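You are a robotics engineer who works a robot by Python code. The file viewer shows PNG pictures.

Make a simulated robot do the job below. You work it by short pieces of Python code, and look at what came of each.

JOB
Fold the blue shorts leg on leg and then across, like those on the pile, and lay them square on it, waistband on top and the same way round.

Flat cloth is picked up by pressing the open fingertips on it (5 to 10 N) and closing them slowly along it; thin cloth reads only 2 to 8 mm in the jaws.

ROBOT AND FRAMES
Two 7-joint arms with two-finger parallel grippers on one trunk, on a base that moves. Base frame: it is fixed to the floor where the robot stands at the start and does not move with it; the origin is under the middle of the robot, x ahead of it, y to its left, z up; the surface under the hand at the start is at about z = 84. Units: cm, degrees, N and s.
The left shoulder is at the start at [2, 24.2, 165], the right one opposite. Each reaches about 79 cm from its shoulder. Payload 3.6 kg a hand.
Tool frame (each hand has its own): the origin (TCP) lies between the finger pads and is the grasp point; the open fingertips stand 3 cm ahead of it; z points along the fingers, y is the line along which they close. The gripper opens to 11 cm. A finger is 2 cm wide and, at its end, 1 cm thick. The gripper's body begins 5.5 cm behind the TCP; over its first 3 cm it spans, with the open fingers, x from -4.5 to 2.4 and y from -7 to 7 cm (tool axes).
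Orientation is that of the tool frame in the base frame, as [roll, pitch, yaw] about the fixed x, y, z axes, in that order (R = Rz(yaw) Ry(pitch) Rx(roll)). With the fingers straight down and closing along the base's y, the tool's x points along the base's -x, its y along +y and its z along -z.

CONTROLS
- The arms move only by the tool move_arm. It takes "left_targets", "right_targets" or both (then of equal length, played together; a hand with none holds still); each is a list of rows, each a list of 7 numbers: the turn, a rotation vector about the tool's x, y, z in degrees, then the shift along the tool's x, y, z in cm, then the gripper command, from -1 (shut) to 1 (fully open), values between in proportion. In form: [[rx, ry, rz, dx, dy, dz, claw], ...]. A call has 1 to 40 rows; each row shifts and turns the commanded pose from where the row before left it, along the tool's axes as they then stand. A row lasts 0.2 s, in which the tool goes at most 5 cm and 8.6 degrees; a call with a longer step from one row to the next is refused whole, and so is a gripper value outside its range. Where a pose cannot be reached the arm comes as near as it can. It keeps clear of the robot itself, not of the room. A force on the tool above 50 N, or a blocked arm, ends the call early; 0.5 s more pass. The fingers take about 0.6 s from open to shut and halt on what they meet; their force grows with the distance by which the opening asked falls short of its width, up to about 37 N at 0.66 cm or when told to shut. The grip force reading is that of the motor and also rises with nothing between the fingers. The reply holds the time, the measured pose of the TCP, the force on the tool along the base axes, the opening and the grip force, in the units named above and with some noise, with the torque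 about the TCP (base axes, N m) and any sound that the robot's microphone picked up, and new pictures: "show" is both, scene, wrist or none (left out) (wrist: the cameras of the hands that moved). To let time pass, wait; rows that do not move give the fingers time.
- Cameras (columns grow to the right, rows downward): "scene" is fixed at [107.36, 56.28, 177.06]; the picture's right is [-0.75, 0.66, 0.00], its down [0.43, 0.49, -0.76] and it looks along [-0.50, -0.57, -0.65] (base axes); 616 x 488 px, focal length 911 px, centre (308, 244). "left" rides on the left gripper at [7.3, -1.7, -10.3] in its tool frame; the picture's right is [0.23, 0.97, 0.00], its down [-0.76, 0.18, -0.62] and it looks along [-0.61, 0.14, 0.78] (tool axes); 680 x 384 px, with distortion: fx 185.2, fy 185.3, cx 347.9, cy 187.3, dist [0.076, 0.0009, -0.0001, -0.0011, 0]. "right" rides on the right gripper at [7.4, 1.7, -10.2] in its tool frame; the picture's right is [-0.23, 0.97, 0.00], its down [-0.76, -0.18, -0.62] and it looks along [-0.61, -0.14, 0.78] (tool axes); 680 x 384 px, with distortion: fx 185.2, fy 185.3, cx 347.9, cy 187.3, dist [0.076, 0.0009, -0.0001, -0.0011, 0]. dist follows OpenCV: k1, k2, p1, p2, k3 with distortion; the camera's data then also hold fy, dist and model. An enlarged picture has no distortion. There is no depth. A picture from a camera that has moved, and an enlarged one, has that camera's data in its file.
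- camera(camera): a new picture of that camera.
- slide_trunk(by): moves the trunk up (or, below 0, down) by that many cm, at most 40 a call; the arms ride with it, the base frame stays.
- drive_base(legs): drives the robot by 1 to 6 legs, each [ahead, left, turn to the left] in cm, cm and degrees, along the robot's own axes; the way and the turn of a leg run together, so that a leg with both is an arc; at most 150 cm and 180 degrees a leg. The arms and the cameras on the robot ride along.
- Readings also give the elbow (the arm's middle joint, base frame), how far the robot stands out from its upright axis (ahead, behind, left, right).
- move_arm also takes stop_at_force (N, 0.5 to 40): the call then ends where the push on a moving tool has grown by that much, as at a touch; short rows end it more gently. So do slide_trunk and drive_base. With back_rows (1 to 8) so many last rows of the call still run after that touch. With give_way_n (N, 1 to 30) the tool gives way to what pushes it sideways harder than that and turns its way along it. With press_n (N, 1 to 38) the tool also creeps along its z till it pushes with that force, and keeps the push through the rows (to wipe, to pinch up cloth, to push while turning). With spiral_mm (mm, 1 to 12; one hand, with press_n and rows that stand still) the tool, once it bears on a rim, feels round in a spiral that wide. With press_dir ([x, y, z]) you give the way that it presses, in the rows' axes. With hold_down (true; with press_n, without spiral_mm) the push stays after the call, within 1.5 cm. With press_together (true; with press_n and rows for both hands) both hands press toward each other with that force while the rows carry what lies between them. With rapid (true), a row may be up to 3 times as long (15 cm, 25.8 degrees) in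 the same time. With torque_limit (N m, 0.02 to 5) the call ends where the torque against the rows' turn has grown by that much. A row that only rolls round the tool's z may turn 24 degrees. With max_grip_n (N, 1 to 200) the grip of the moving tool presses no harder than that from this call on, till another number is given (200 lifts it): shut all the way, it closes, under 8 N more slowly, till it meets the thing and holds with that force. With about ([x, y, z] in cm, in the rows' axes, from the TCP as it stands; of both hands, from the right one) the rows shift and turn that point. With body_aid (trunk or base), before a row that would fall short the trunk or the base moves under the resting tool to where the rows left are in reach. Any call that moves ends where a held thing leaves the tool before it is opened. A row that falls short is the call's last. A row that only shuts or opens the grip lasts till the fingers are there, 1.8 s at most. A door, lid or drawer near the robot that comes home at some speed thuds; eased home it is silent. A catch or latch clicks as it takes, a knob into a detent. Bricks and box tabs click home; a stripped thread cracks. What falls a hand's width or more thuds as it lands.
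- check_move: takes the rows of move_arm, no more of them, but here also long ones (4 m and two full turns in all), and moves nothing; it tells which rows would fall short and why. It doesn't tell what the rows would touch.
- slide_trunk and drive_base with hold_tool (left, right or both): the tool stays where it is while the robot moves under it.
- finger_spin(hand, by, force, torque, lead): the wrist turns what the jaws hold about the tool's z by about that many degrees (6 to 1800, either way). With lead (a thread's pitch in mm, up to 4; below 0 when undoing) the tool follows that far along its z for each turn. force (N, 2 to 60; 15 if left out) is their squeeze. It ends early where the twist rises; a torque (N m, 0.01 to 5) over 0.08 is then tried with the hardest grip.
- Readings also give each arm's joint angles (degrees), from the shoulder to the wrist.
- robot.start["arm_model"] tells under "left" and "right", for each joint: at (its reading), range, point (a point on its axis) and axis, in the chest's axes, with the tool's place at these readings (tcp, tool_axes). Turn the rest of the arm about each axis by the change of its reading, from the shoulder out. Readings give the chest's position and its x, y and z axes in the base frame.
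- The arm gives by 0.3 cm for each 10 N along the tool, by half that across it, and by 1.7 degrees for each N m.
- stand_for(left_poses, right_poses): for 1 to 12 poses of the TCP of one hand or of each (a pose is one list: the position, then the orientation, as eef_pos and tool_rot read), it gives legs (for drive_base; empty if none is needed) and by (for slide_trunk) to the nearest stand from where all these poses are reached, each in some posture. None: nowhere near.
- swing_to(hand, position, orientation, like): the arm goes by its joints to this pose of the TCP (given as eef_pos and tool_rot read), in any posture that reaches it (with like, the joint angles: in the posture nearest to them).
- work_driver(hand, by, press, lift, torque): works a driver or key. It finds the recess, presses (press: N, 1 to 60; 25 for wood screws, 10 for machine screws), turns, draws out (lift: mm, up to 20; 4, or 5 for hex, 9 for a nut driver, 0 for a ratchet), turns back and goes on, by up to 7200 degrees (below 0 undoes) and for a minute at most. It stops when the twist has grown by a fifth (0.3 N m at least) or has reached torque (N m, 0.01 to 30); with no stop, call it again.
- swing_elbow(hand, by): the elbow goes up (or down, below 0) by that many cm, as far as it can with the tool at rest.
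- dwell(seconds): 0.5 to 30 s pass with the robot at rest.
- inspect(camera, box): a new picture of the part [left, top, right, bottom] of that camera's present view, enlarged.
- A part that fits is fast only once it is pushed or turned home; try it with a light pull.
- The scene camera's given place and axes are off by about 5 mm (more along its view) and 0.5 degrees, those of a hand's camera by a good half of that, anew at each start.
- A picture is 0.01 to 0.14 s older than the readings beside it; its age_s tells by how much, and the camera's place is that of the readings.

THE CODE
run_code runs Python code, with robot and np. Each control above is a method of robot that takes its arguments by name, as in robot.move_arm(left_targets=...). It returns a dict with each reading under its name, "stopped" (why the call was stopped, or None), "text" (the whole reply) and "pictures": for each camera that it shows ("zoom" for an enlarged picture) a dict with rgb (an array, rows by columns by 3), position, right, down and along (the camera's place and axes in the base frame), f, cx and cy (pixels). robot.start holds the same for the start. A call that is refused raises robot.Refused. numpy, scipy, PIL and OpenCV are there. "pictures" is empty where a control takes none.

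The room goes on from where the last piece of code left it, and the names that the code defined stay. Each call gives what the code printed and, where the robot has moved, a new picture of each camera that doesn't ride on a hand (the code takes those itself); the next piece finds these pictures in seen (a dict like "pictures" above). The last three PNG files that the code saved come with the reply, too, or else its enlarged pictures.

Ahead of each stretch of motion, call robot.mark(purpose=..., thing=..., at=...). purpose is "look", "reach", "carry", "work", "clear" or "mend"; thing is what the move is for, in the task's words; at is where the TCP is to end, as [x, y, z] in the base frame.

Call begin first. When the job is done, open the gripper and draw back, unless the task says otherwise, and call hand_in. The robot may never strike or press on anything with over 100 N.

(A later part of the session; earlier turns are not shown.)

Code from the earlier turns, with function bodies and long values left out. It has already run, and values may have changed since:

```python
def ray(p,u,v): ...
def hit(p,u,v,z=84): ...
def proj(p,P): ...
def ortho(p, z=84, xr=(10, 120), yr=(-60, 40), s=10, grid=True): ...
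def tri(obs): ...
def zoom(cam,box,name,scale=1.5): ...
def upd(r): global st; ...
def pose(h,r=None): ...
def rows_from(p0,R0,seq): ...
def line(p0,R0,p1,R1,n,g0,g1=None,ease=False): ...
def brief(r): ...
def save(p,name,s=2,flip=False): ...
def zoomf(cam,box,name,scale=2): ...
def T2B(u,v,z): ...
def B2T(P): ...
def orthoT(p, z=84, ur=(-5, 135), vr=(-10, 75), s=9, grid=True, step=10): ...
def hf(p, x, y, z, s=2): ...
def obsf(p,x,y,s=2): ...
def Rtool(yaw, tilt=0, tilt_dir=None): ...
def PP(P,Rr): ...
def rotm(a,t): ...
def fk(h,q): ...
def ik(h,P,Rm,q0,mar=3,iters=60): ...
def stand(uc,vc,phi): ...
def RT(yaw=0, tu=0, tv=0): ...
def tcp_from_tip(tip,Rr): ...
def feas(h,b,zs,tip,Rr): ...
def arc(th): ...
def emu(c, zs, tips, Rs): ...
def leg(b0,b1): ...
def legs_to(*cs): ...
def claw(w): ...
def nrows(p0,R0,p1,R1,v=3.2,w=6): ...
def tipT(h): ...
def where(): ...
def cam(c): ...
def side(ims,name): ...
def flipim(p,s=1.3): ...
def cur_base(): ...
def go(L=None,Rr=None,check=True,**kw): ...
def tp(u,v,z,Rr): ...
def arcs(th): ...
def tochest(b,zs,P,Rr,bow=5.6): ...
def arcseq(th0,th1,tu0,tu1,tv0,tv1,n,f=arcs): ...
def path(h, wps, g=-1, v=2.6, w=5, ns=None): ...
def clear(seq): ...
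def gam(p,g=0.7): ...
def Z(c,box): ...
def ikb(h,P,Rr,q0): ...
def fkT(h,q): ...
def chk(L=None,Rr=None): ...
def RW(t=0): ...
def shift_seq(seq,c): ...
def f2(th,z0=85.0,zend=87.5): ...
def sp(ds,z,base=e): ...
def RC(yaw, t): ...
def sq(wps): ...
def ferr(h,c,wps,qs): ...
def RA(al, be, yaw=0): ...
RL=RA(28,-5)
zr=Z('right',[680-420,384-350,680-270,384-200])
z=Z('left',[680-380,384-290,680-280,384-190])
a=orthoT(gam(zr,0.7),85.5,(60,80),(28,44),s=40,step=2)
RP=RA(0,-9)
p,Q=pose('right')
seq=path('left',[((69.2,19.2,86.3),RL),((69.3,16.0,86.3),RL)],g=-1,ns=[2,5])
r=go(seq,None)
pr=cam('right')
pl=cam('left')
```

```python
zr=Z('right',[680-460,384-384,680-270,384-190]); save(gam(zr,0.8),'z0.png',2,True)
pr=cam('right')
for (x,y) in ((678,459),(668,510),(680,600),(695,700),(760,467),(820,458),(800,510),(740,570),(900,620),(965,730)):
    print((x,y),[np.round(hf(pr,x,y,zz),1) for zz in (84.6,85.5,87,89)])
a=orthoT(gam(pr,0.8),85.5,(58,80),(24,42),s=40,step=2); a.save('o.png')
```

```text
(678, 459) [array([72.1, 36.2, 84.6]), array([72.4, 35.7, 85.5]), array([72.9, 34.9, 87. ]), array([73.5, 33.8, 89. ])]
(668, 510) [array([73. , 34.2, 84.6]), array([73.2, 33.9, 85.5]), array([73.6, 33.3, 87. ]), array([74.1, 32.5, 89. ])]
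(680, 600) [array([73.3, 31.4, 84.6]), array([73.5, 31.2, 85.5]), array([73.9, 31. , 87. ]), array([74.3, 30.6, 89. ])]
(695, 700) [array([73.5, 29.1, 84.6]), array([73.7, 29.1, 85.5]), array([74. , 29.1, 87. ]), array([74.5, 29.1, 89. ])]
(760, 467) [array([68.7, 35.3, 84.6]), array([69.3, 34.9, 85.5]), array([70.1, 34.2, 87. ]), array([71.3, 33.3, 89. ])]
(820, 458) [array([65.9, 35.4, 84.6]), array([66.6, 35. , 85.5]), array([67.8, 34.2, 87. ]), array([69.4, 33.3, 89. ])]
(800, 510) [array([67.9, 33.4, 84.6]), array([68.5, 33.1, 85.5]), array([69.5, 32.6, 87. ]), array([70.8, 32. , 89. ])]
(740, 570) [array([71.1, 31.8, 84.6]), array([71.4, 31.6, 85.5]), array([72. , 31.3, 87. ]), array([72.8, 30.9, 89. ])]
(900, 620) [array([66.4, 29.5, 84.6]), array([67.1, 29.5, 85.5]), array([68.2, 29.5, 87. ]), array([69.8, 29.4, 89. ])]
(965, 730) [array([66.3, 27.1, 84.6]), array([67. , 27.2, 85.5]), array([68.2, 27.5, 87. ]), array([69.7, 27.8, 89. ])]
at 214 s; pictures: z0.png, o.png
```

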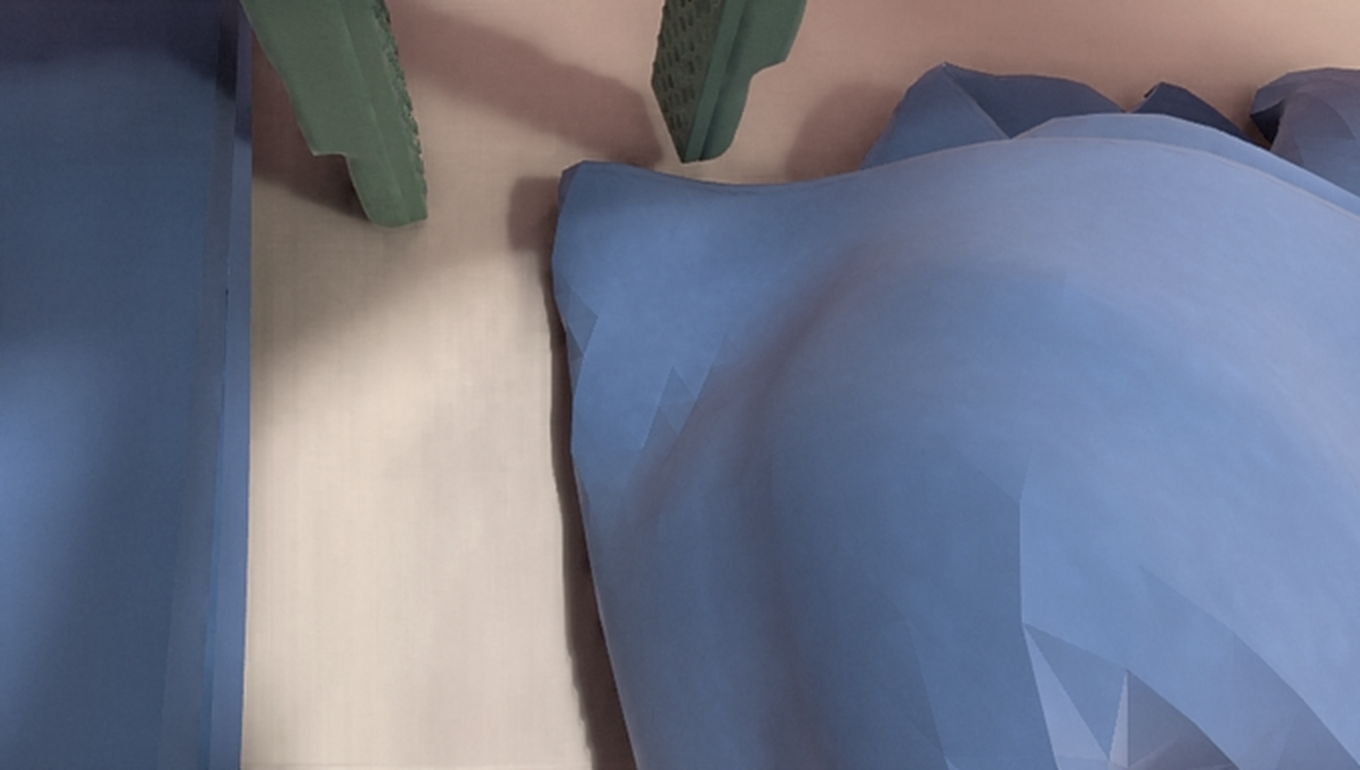

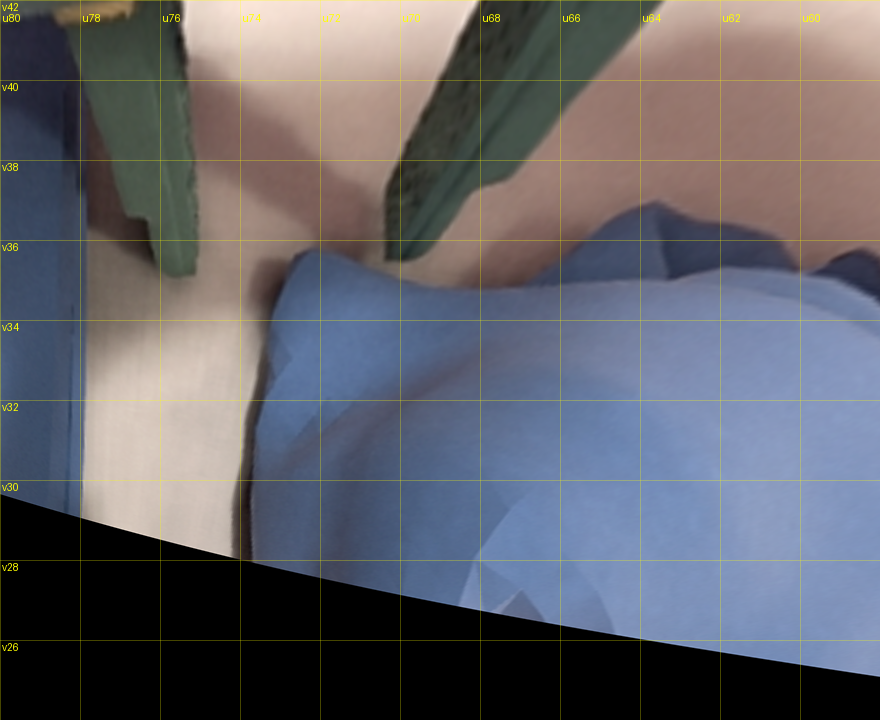

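```python
RR=RA(8,-6)
robot.mark(purpose='reach',thing='blue shorts',at=list(map(float,tp(70.4,32.6,85.3,RR))))
seq=path('right',[((72.6,36.0,87.6),RA(3,-8),claw(4.8)),((72.4,33.0,88.2),RR,claw(4.8)),((72.4,32.7,85.7),RR,claw(4.8))],g=claw(4.8),ns=[2,3,3])
r=go(None,seq); where(); print(r['right_contact_force'])
zr=Z('right',[680-440,384-320,680-270,384-170]); save(gam(zr,0.8),'z0.png',2,True)
```

```text
stopped None
stand [ 37.27 -14.87] phi 65.1 tips [69.32 16.06 86.03] [72.41 32.77 85.44]
[0.2, -0.3, 0.7]
at 216 s; pictures: scene, z0.png
```

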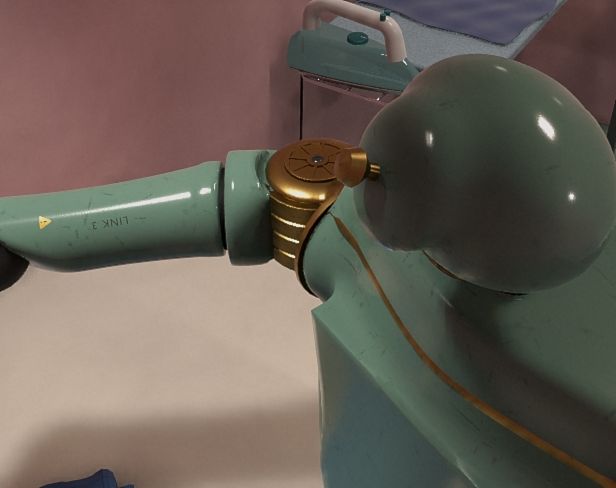

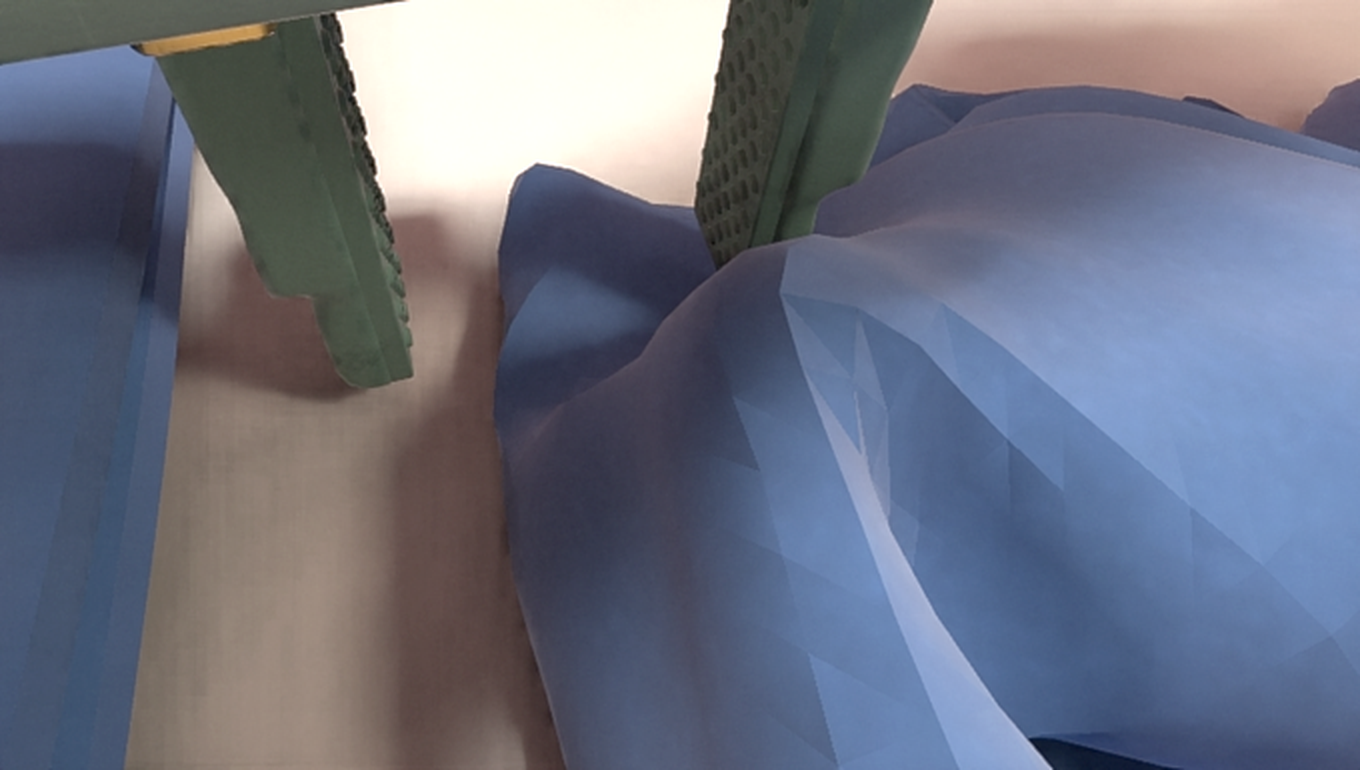

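```python
p,Q=pose('right')
r=go(None,[(p,Q,claw(4.8))]*5,check=False,press_n=7,press_dir=list(map(float,RR.inv().apply([0,0,-1]))),hold_down=True)
print(tipT('right'),r['right_contact_force'])
robot.mark(purpose='mend',thing='blue shorts',at=list(map(float,tp(69.8,13.5,86.3,RL))))
seq=path('left',[((69.8,13.6,86.3),RL)],g=-1,ns=[4])
r=go(seq,None); where(); brief(r)
zr=Z('right',[680-440,384-320,680-270,384-170]); save(gam(zr,0.8),'z0.png',2,True)
```

```text
stopped None
[72.44 32.7  84.77] [-0.5, -0.7, 4.7]
stopped None
stand [ 37.24 -14.91] phi 65.1 tips [69.8  13.59 86.26] [72.44 32.7  84.74]
t 218.8 stopped None
left [100.13, 15.79, 88.9] [-174.2, 27.9, 109.0] F [-1.7, -0.3, -0.1] gap 0.74 gf 26.5 elb [94.5, 53.39, 105.6] q [56.3, 7.8, -78.9, 90.0, 71.7, -77.1, 34.9]
right [108.39, -2.71, 87.69] [-174.1, 8.3, 107.3] F [0.8, -1.1, 7.2] gap 4.77 gf 0.0 elb [87.91, -10.8, 122.1] q [92.8, 32.6, -122.6, 76.7, 110.9, -76.3, 132.3]
base [60.9, 32.73, -8.4] chest [64.45, 32.0, 125.13] [0.9845, -0.1472, -0.0958] [-36.5, 39.9] [58.0, 31.0, 32.0, 47.0]
at 219 s; pictures: scene, z0.png
```

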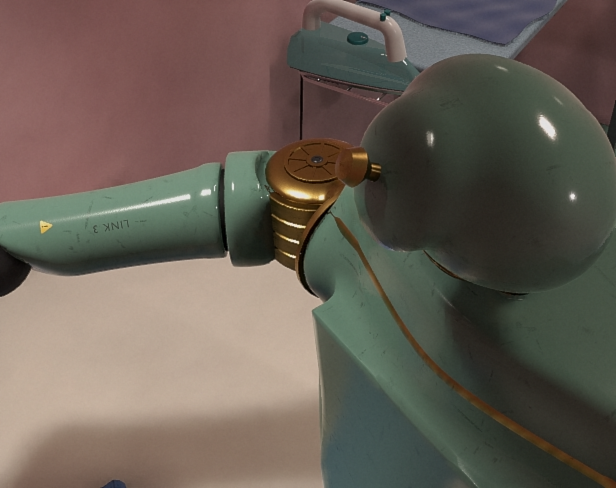

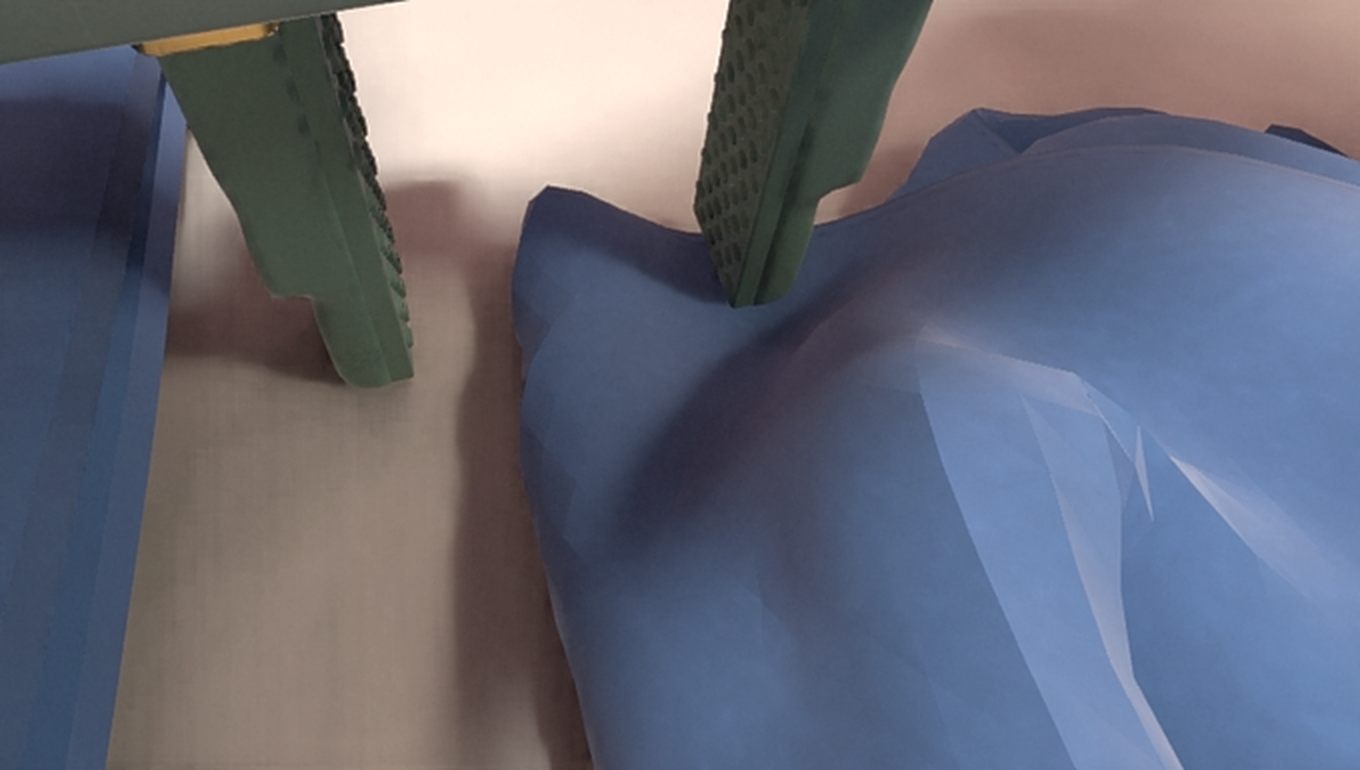

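```python
pr=cam('right'); save(gam(pr,0.8),'r0.png',2,True)
for (x,y) in ((545,187),(513,280),(522,430),(550,580),(590,760),(700,235),(885,205),(620,530),(780,340),(920,330),(1075,372)):
    print((x,y),[np.round(hf(zr,x,y,zz),1) for zz in (84.6,85.5,87,89)])
a=orthoT(gam(pr,0.8),85.3,(58,80),(20,40),s=36,step=2); a.save('o.png')
pl=cam('left'); save(gam(pl,0.7),'l0.png',2,True)
```

```text
(545, 187) [array([72.1, 35.2, 84.6]), array([72.4, 34.3, 85.5]), array([72.8, 32.8, 87. ]), array([73.3, 30.9, 89. ])]
(513, 280) [array([73.1, 33.2, 84.6]), array([73.2, 32.5, 85.5]), array([73.5, 31.3, 87. ]), array([73.9, 29.6, 89. ])]
(522, 430) [array([73.5, 30.6, 84.6]), array([73.6, 30.1, 85.5]), array([73.8, 29.2, 87. ]), array([74.1, 28. , 89. ])]
(550, 580) [array([73.5, 28.5, 84.6]), array([73.6, 28.1, 85.5]), array([73.9, 27.5, 87. ]), array([74.2, 26.7, 89. ])]
(590, 760) [array([73.5, 26.5, 84.6]), array([73.6, 26.3, 85.5]), array([73.9, 25.9, 87. ]), array([74.2, 25.4, 89. ])]
(700, 235) [array([69.8, 33.6, 84.6]), array([70.2, 32.9, 85.5]), array([70.9, 31.6, 87. ]), array([71.8, 29.9, 89. ])]
(885, 205) [array([66.3, 33.8, 84.6]), array([67. , 33. , 85.5]), array([68.1, 31.7, 87. ]), array([69.6, 30. , 89. ])]
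(620, 530) [array([72.5, 29. , 84.6]), array([72.7, 28.5, 85.5]), array([73.1, 27.9, 87. ]), array([73.5, 27. , 89. ])]
(780, 340) [array([69.3, 31.4, 84.6]), array([69.8, 30.8, 85.5]), array([70.5, 29.8, 87. ]), array([71.5, 28.5, 89. ])]
(920, 330) [array([67.1, 31.2, 84.6]), array([67.7, 30.6, 85.5]), array([68.7, 29.6, 87. ]), array([70.1, 28.3, 89. ])]
(1075, 372) [array([65.1, 30. , 84.6]), array([65.8, 29.5, 85.5]), array([67.1, 28.7, 87. ]), array([68.8, 27.6, 89. ])]
at 219 s; pictures: r0.png, o.png, l0.png
```

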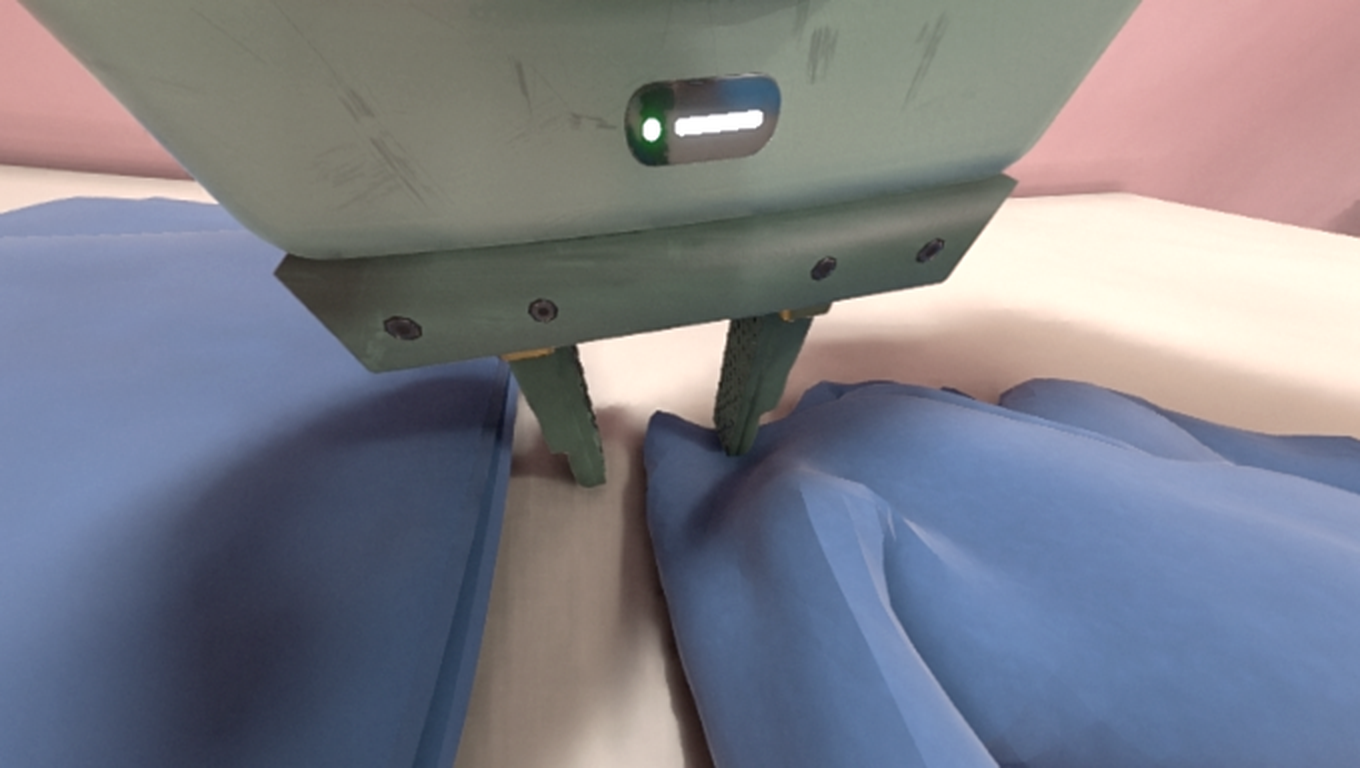

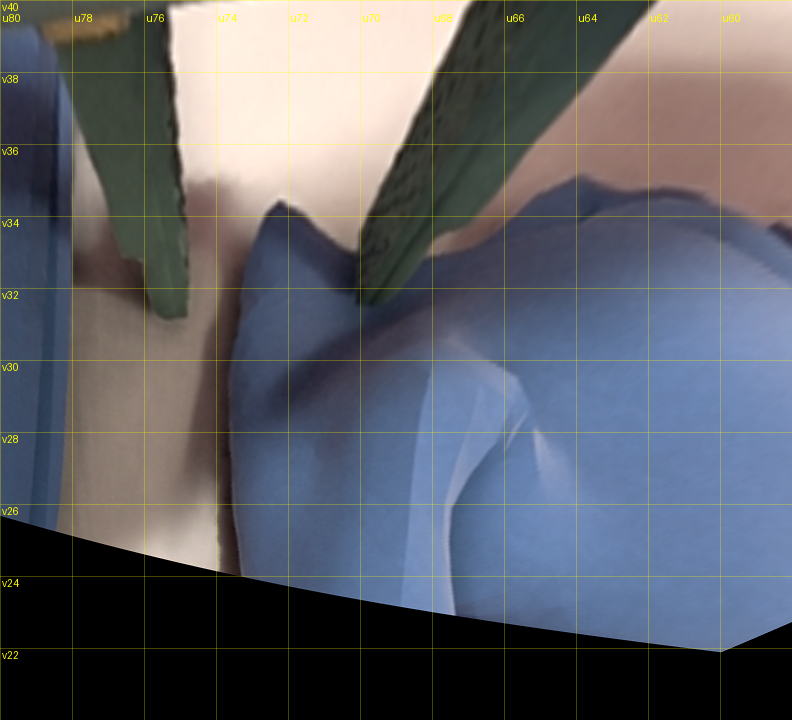

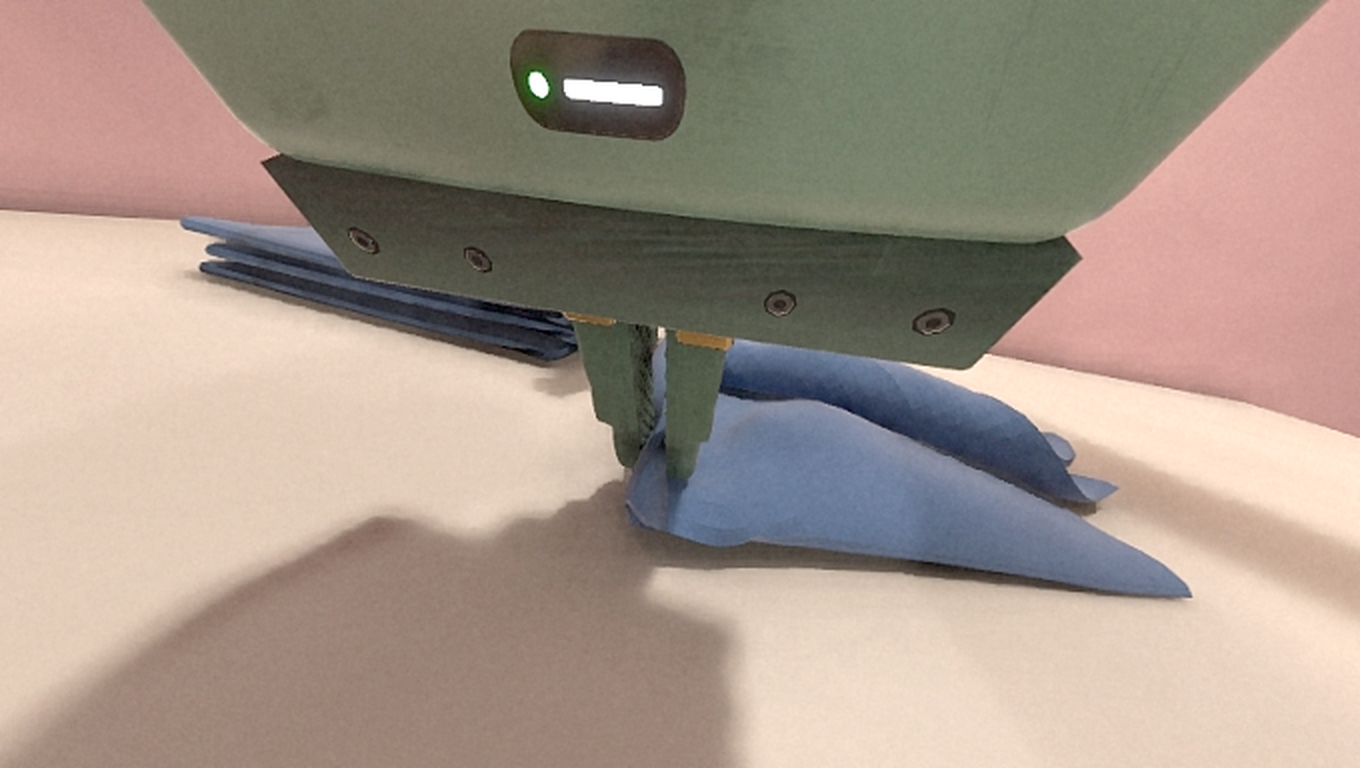

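```python
robot.mark(purpose='mend',thing='blue shorts',at=list(map(float,tp(70.2,29,85.3,RR))))
seq=path('right',[((72.5,32.7,88.3),RR,claw(4.8)),((72.3,29.3,89.3),RR,claw(4.8)),((72.2,29.0,85.8),RR,claw(4.8))],g=claw(4.8),ns=[2,3,3])
r=go(None,seq); print(tipT('right'),r['right_contact_force'])
p,Q=pose('right')
r=go(None,[(p,Q,claw(4.8))]*6,check=False,press_n=7,press_dir=list(map(float,RR.inv().apply([0,0,-1]))))
print(tipT('right'),r['right_contact_force'])
zr=Z('right',[680-440,384-320,680-270,384-170]); save(gam(zr,0.8),'z0.png',2,True)
```

```text
stopped None
[72.14 28.99 85.7 ] [0.3, -0.7, 4.9]
stopped None
[72.18 28.96 85.62] [0.2, -0.9, 6.4]
at 222 s; pictures: scene, z0.png
```

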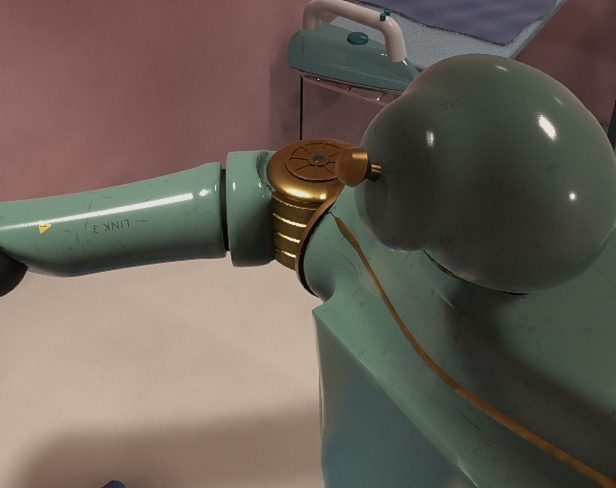

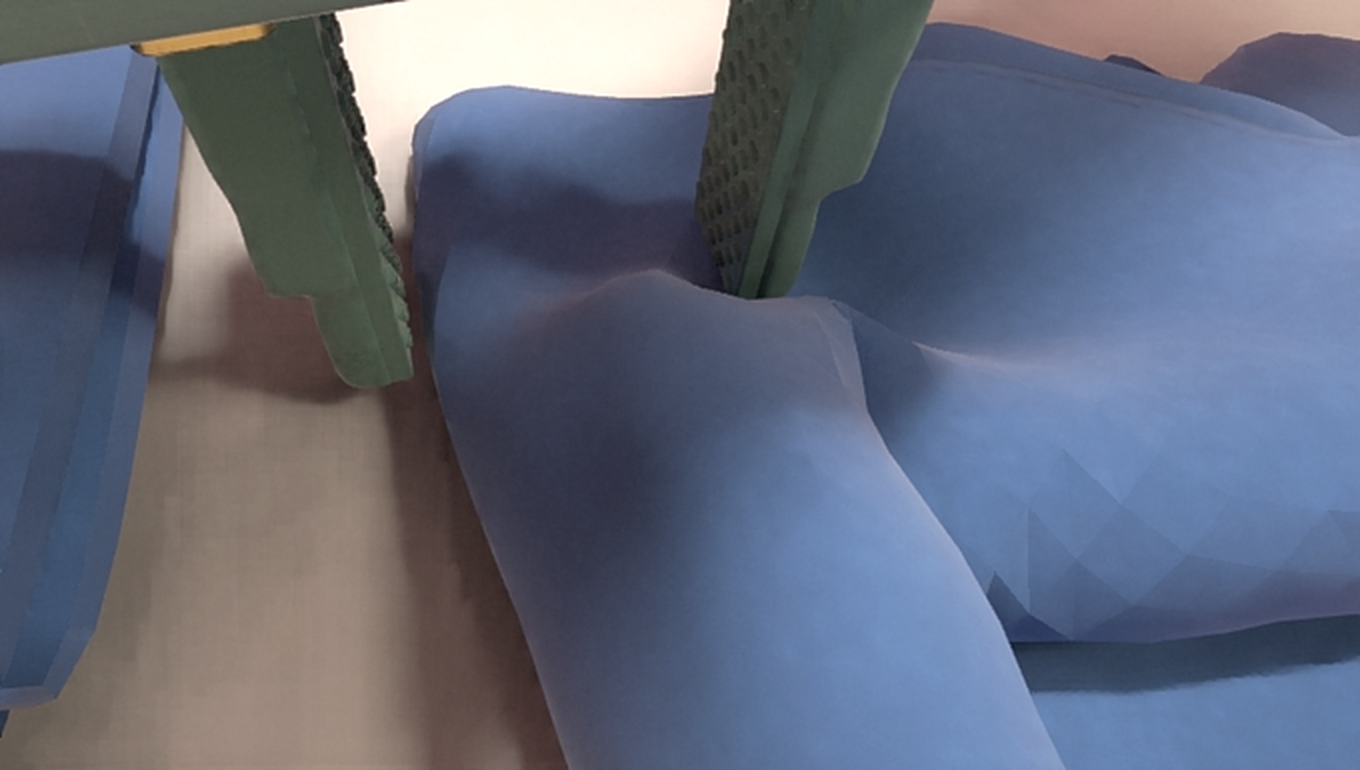

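```python
RR2=RA(8,-14)
seq=path('right',[((72.25,29.0,85.25),RR2,claw(4.8))],g=claw(4.8),ns=[2])
pe,Qe,_=seq[-1]
seq+=[(pe,Qe,claw(4.8))]*2
for i in range(1,11):
    Qi=RA(8,-14+0.6*i); seq.append((tp(72.25-0.2*i,29.0,85.25+0.04*i,Qi),Qi,claw(4.8*(1-i/10))))
seq+=[seq[-1]]*4
r=go(None,seq,press_n=7,press_dir=list(map(float,RR.inv().apply([0,0,-1]))))
where(); brief(r)
zr=Z('right',[680-440,384-320,680-270,384-170]); save(gam(zr,0.8),'z0.png',2,True)
```

```text
stopped None
stand [ 37.27 -14.92] phi 65.1 tips [69.83 13.61 86.26] [70.3  28.96 85.44]
t 228.4 stopped None
left [100.16, 15.78, 88.9] [-174.2, 27.9, 109.0] F [-1.8, 0.0, 0.6] gap 0.74 gf 26.0 elb [94.51, 53.38, 105.61] q [56.3, 7.8, -78.9, 89.9, 71.7, -77.1, 34.9]
right [105.39, 0.26, 88.39] [-172.1, 7.5, 107.4] F [2.3, 1.3, 6.8] gap 0.67 gf 14.7 elb [87.7, -11.11, 123.01] q [94.8, 33.1, -123.5, 85.8, 111.0, -78.7, 140.7]
base [60.9, 32.73, -8.4] chest [64.49, 32.02, 125.12] [0.9844, -0.1472, -0.0961] [-36.5, 39.9] [55.0, 31.0, 32.0, 47.0]
at 228 s; pictures: scene, z0.png
```

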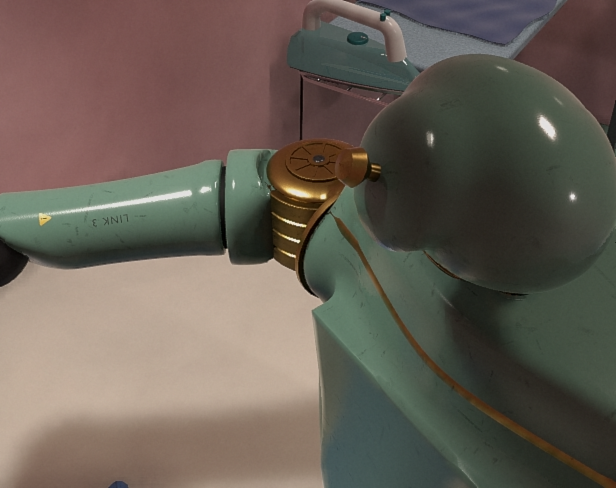

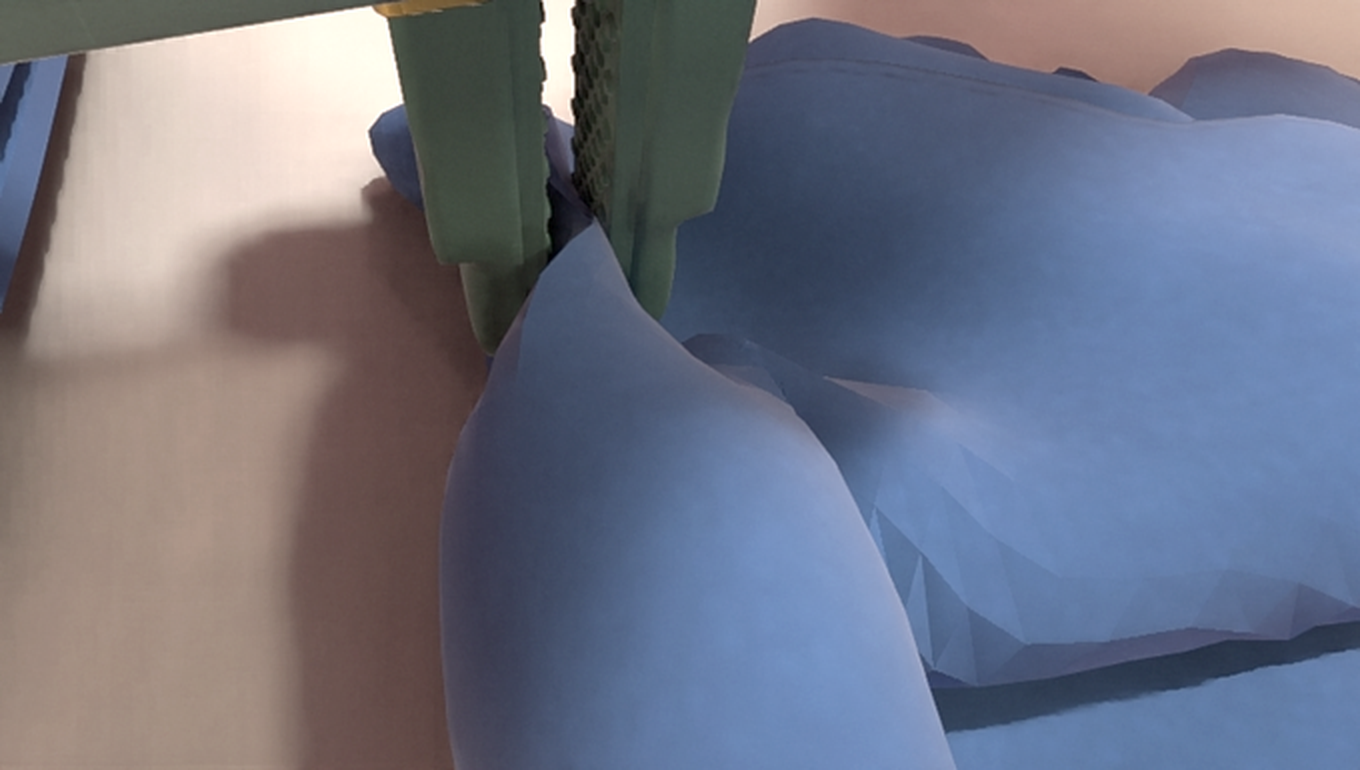

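```python
robot.mark(purpose='carry',thing='blue shorts',at=list(map(float,tp(68,36,113,RA(8,5)))))
ns=[3,6]
L=path('left',[((69.5,13.3,89.5),RA(28,-5)),((68,15.5,100),RA(28,0))],g=-1,ns=ns)
R_=path('right',[((70,29.6,89.5),RA(8,-6)),((68.5,32.5,100.3),RA(8,0))],g=-1,ns=ns)
r=go(L,R_); where(); brief(r)
pr=cam('right'); save(gam(pr,0.8),'r0.png',2,True)
pl=cam('left'); save(gam(pl,0.8),'l0.png',2,True)
```

```text
stopped None
stand [ 37.27 -14.91] phi 65.1 tips [67.97 15.67 99.97] [68.41 32.3  99.95]
t 230.8 stopped None
left [98.72, 13.22, 102.61] [179.9, 28.2, 106.6] F [-0.1, -5.7, -0.4] gap 0.74 gf 25.9 elb [98.41, 49.99, 112.98] q [71.8, 2.6, -76.7, 100.1, 84.2, -95.6, 55.3]
right [104.13, -3.59, 102.92] [-180.0, 7.7, 106.4] F [-2.3, 7.3, -1.1] gap 0.48 gf 37.2 elb [80.91, -17.1, 130.79] q [114.7, 49.1, -121.6, 104.0, 117.2, -88.4, 143.3]
base [60.9, 32.73, -8.4] chest [64.52, 32.0, 125.1] [0.9844, -0.1472, -0.0967] [-36.5, 39.9] [54.0, 31.0, 30.0, 54.0]
at 231 s; pictures: scene, r0.png, l0.png
```

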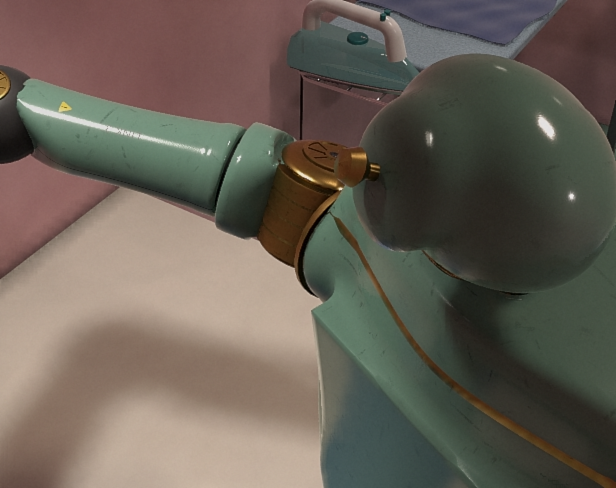

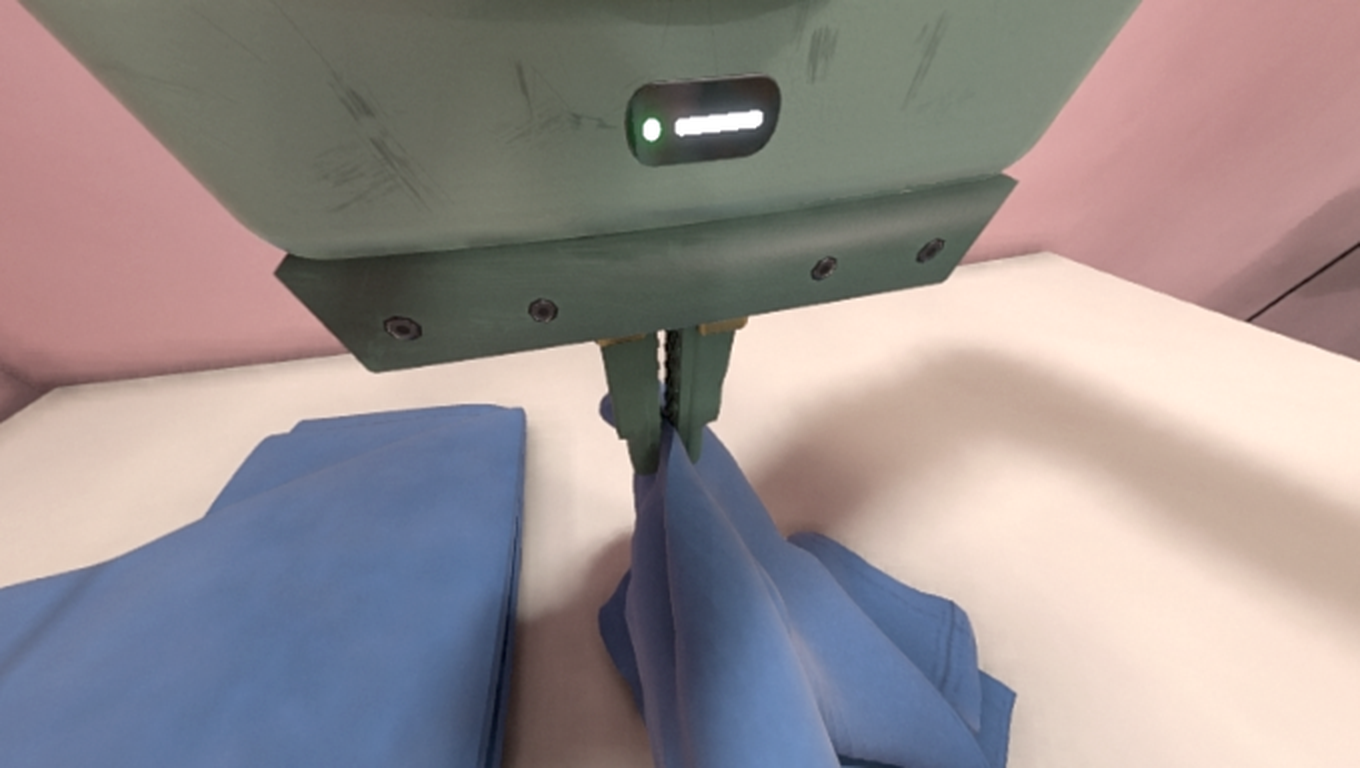

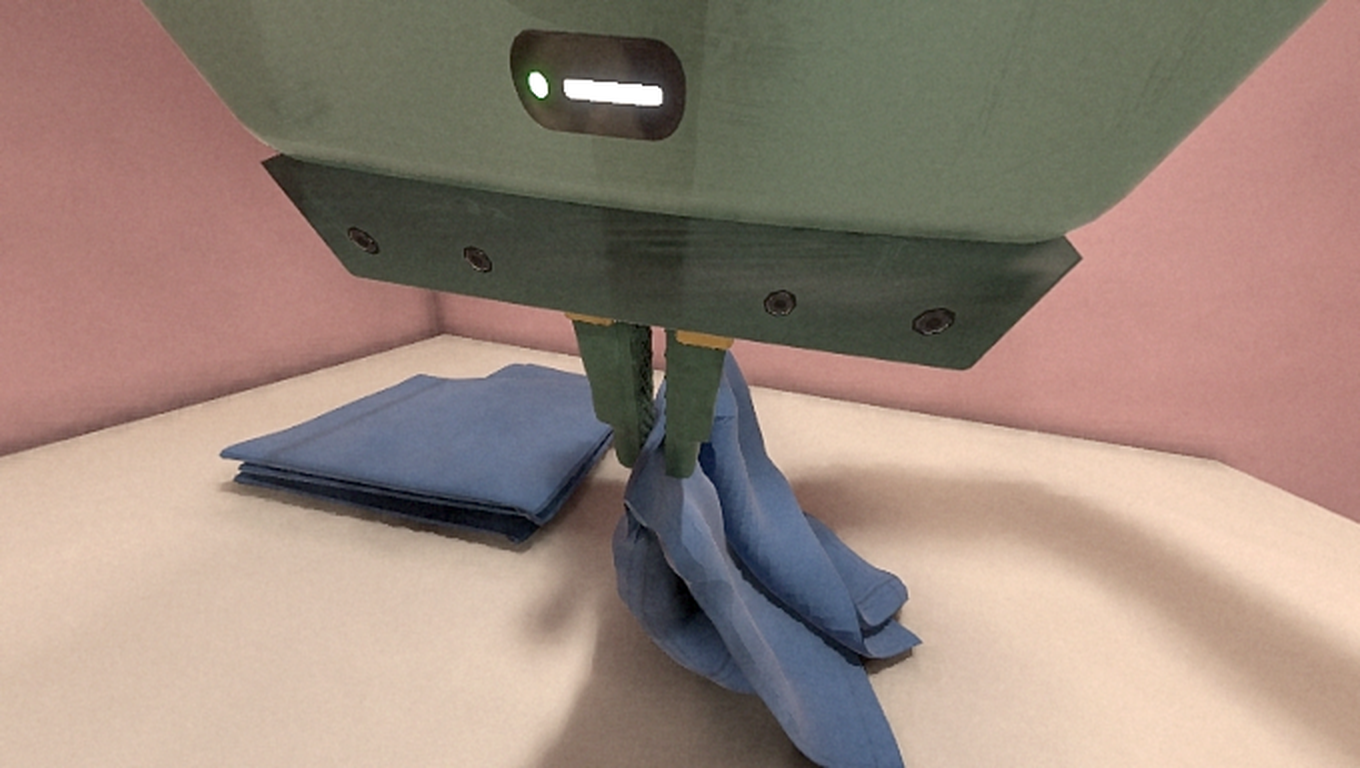

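```python
zr=Z('right',[680-530,384-384,680-280,384-200]); save(gam(zr,0.7),'z0.png',2,True)
zl=Z('left',[680-480,384-384,680-280,384-170]); save(gam(zl,0.7),'z1.png',2,True)
```

```text
at 232 s; pictures: z0.png, z1.png
```

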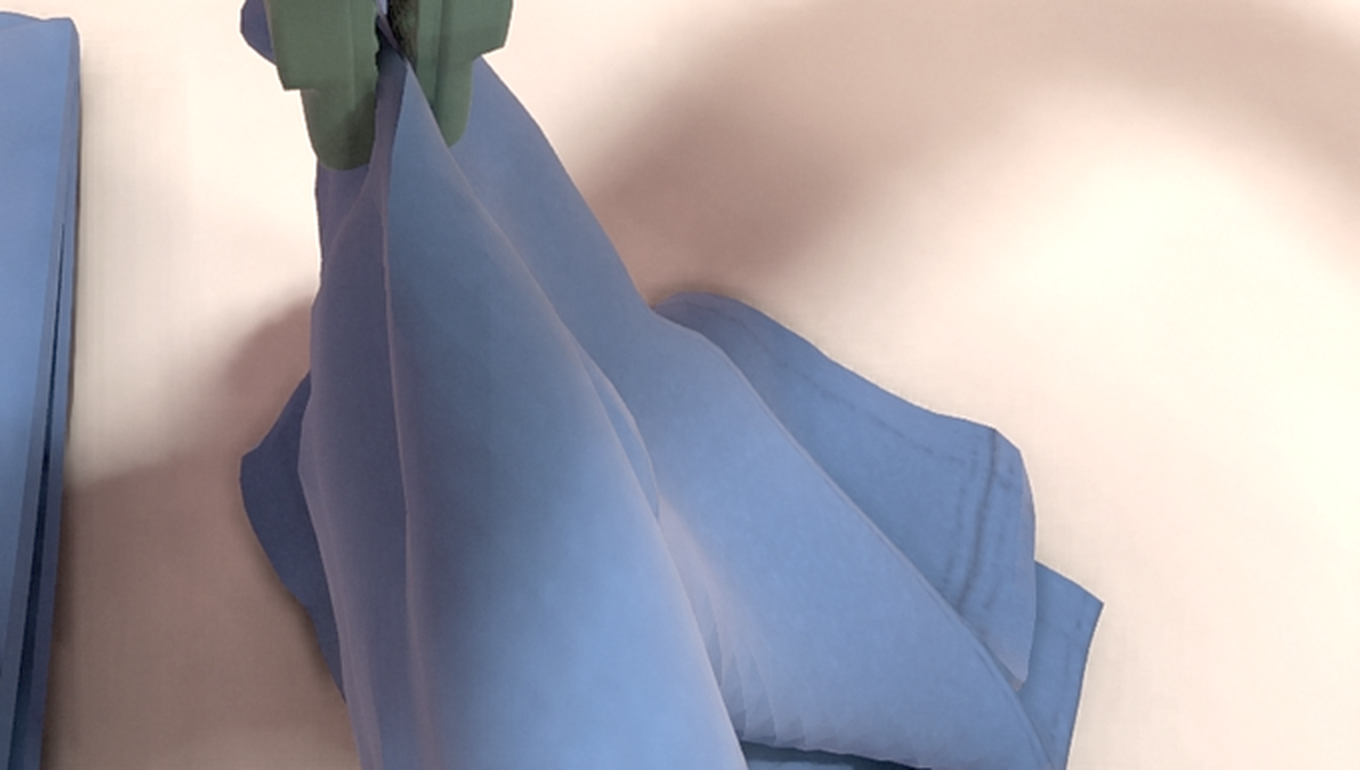

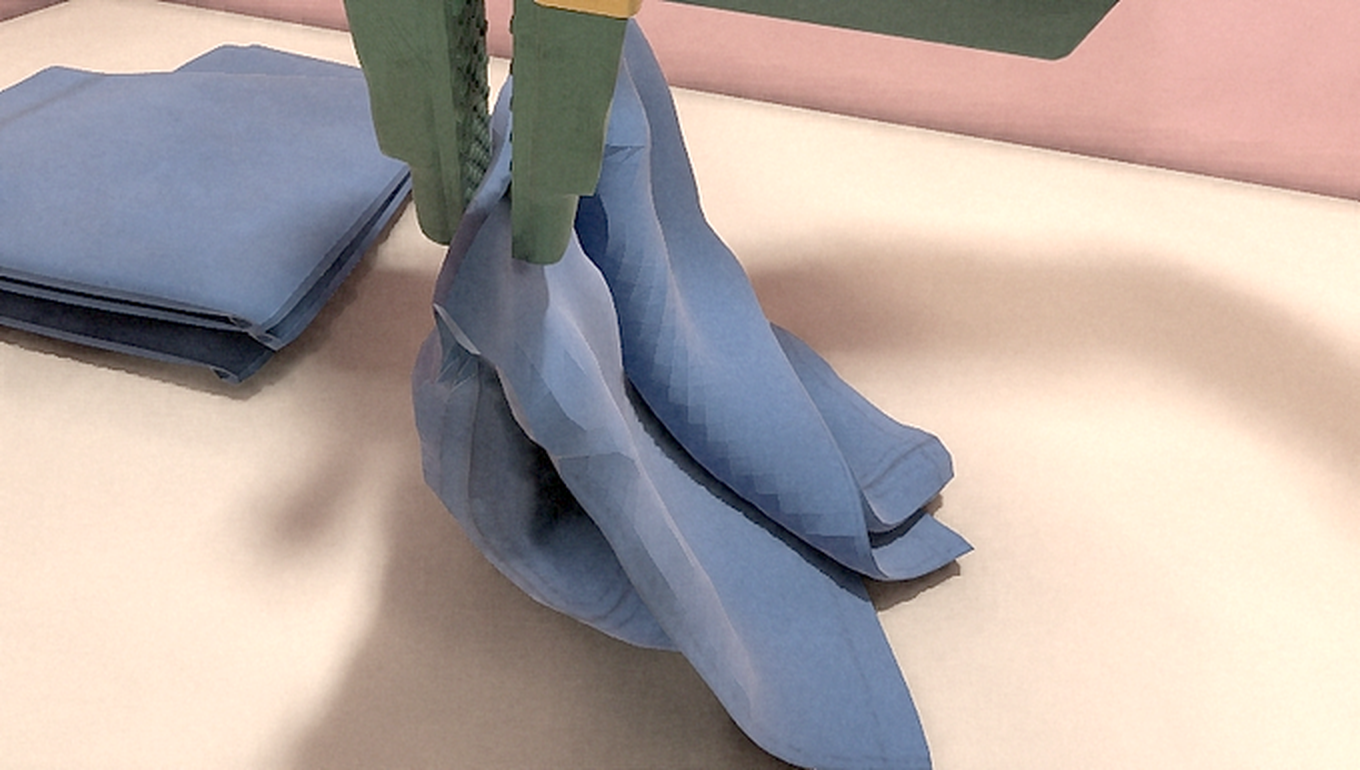

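```python
ns=[7]
L=path('left',[((66,20,113),RA(24,0))],g=-1,ns=ns)
R_=path('right',[((66.4,36.3,113.3),RA(14,0))],g=-1,ns=ns)
r=go(L,R_); where(); brief(r)
pr=cam('right'); save(gam(pr,0.8),'r0.png',2,True)
pl=cam('left'); save(gam(pl,0.8),'l0.png',2,True)
```

```text
stopped None
stand [ 37.27 -14.88] phi 65.1 tips [ 65.99  19.89 112.93] [ 66.33  36.36 113.31]
t 233.8 stopped None
left [98.06, 8.42, 115.67] [179.6, 24.1, 106.3] F [-1.2, -1.1, -0.8] gap 0.74 gf 26.3 elb [98.7, 43.11, 123.6] q [91.2, -10.1, -70.4, 85.6, 106.6, -107.6, 61.2]
right [103.19, -7.74, 116.22] [180.0, 14.3, 106.4] F [-0.9, 2.2, -1.4] gap 0.48 gf 37.1 elb [76.8, -17.67, 136.59] q [133.6, 52.3, -122.5, 104.0, 132.3, -107.8, 144.4]
base [60.91, 32.73, -8.4] chest [64.54, 31.96, 125.05] [0.9843, -0.1472, -0.0971] [-36.5, 39.9] [53.0, 31.0, 30.0, 55.0]
at 234 s; pictures: scene, r0.png, l0.png
```

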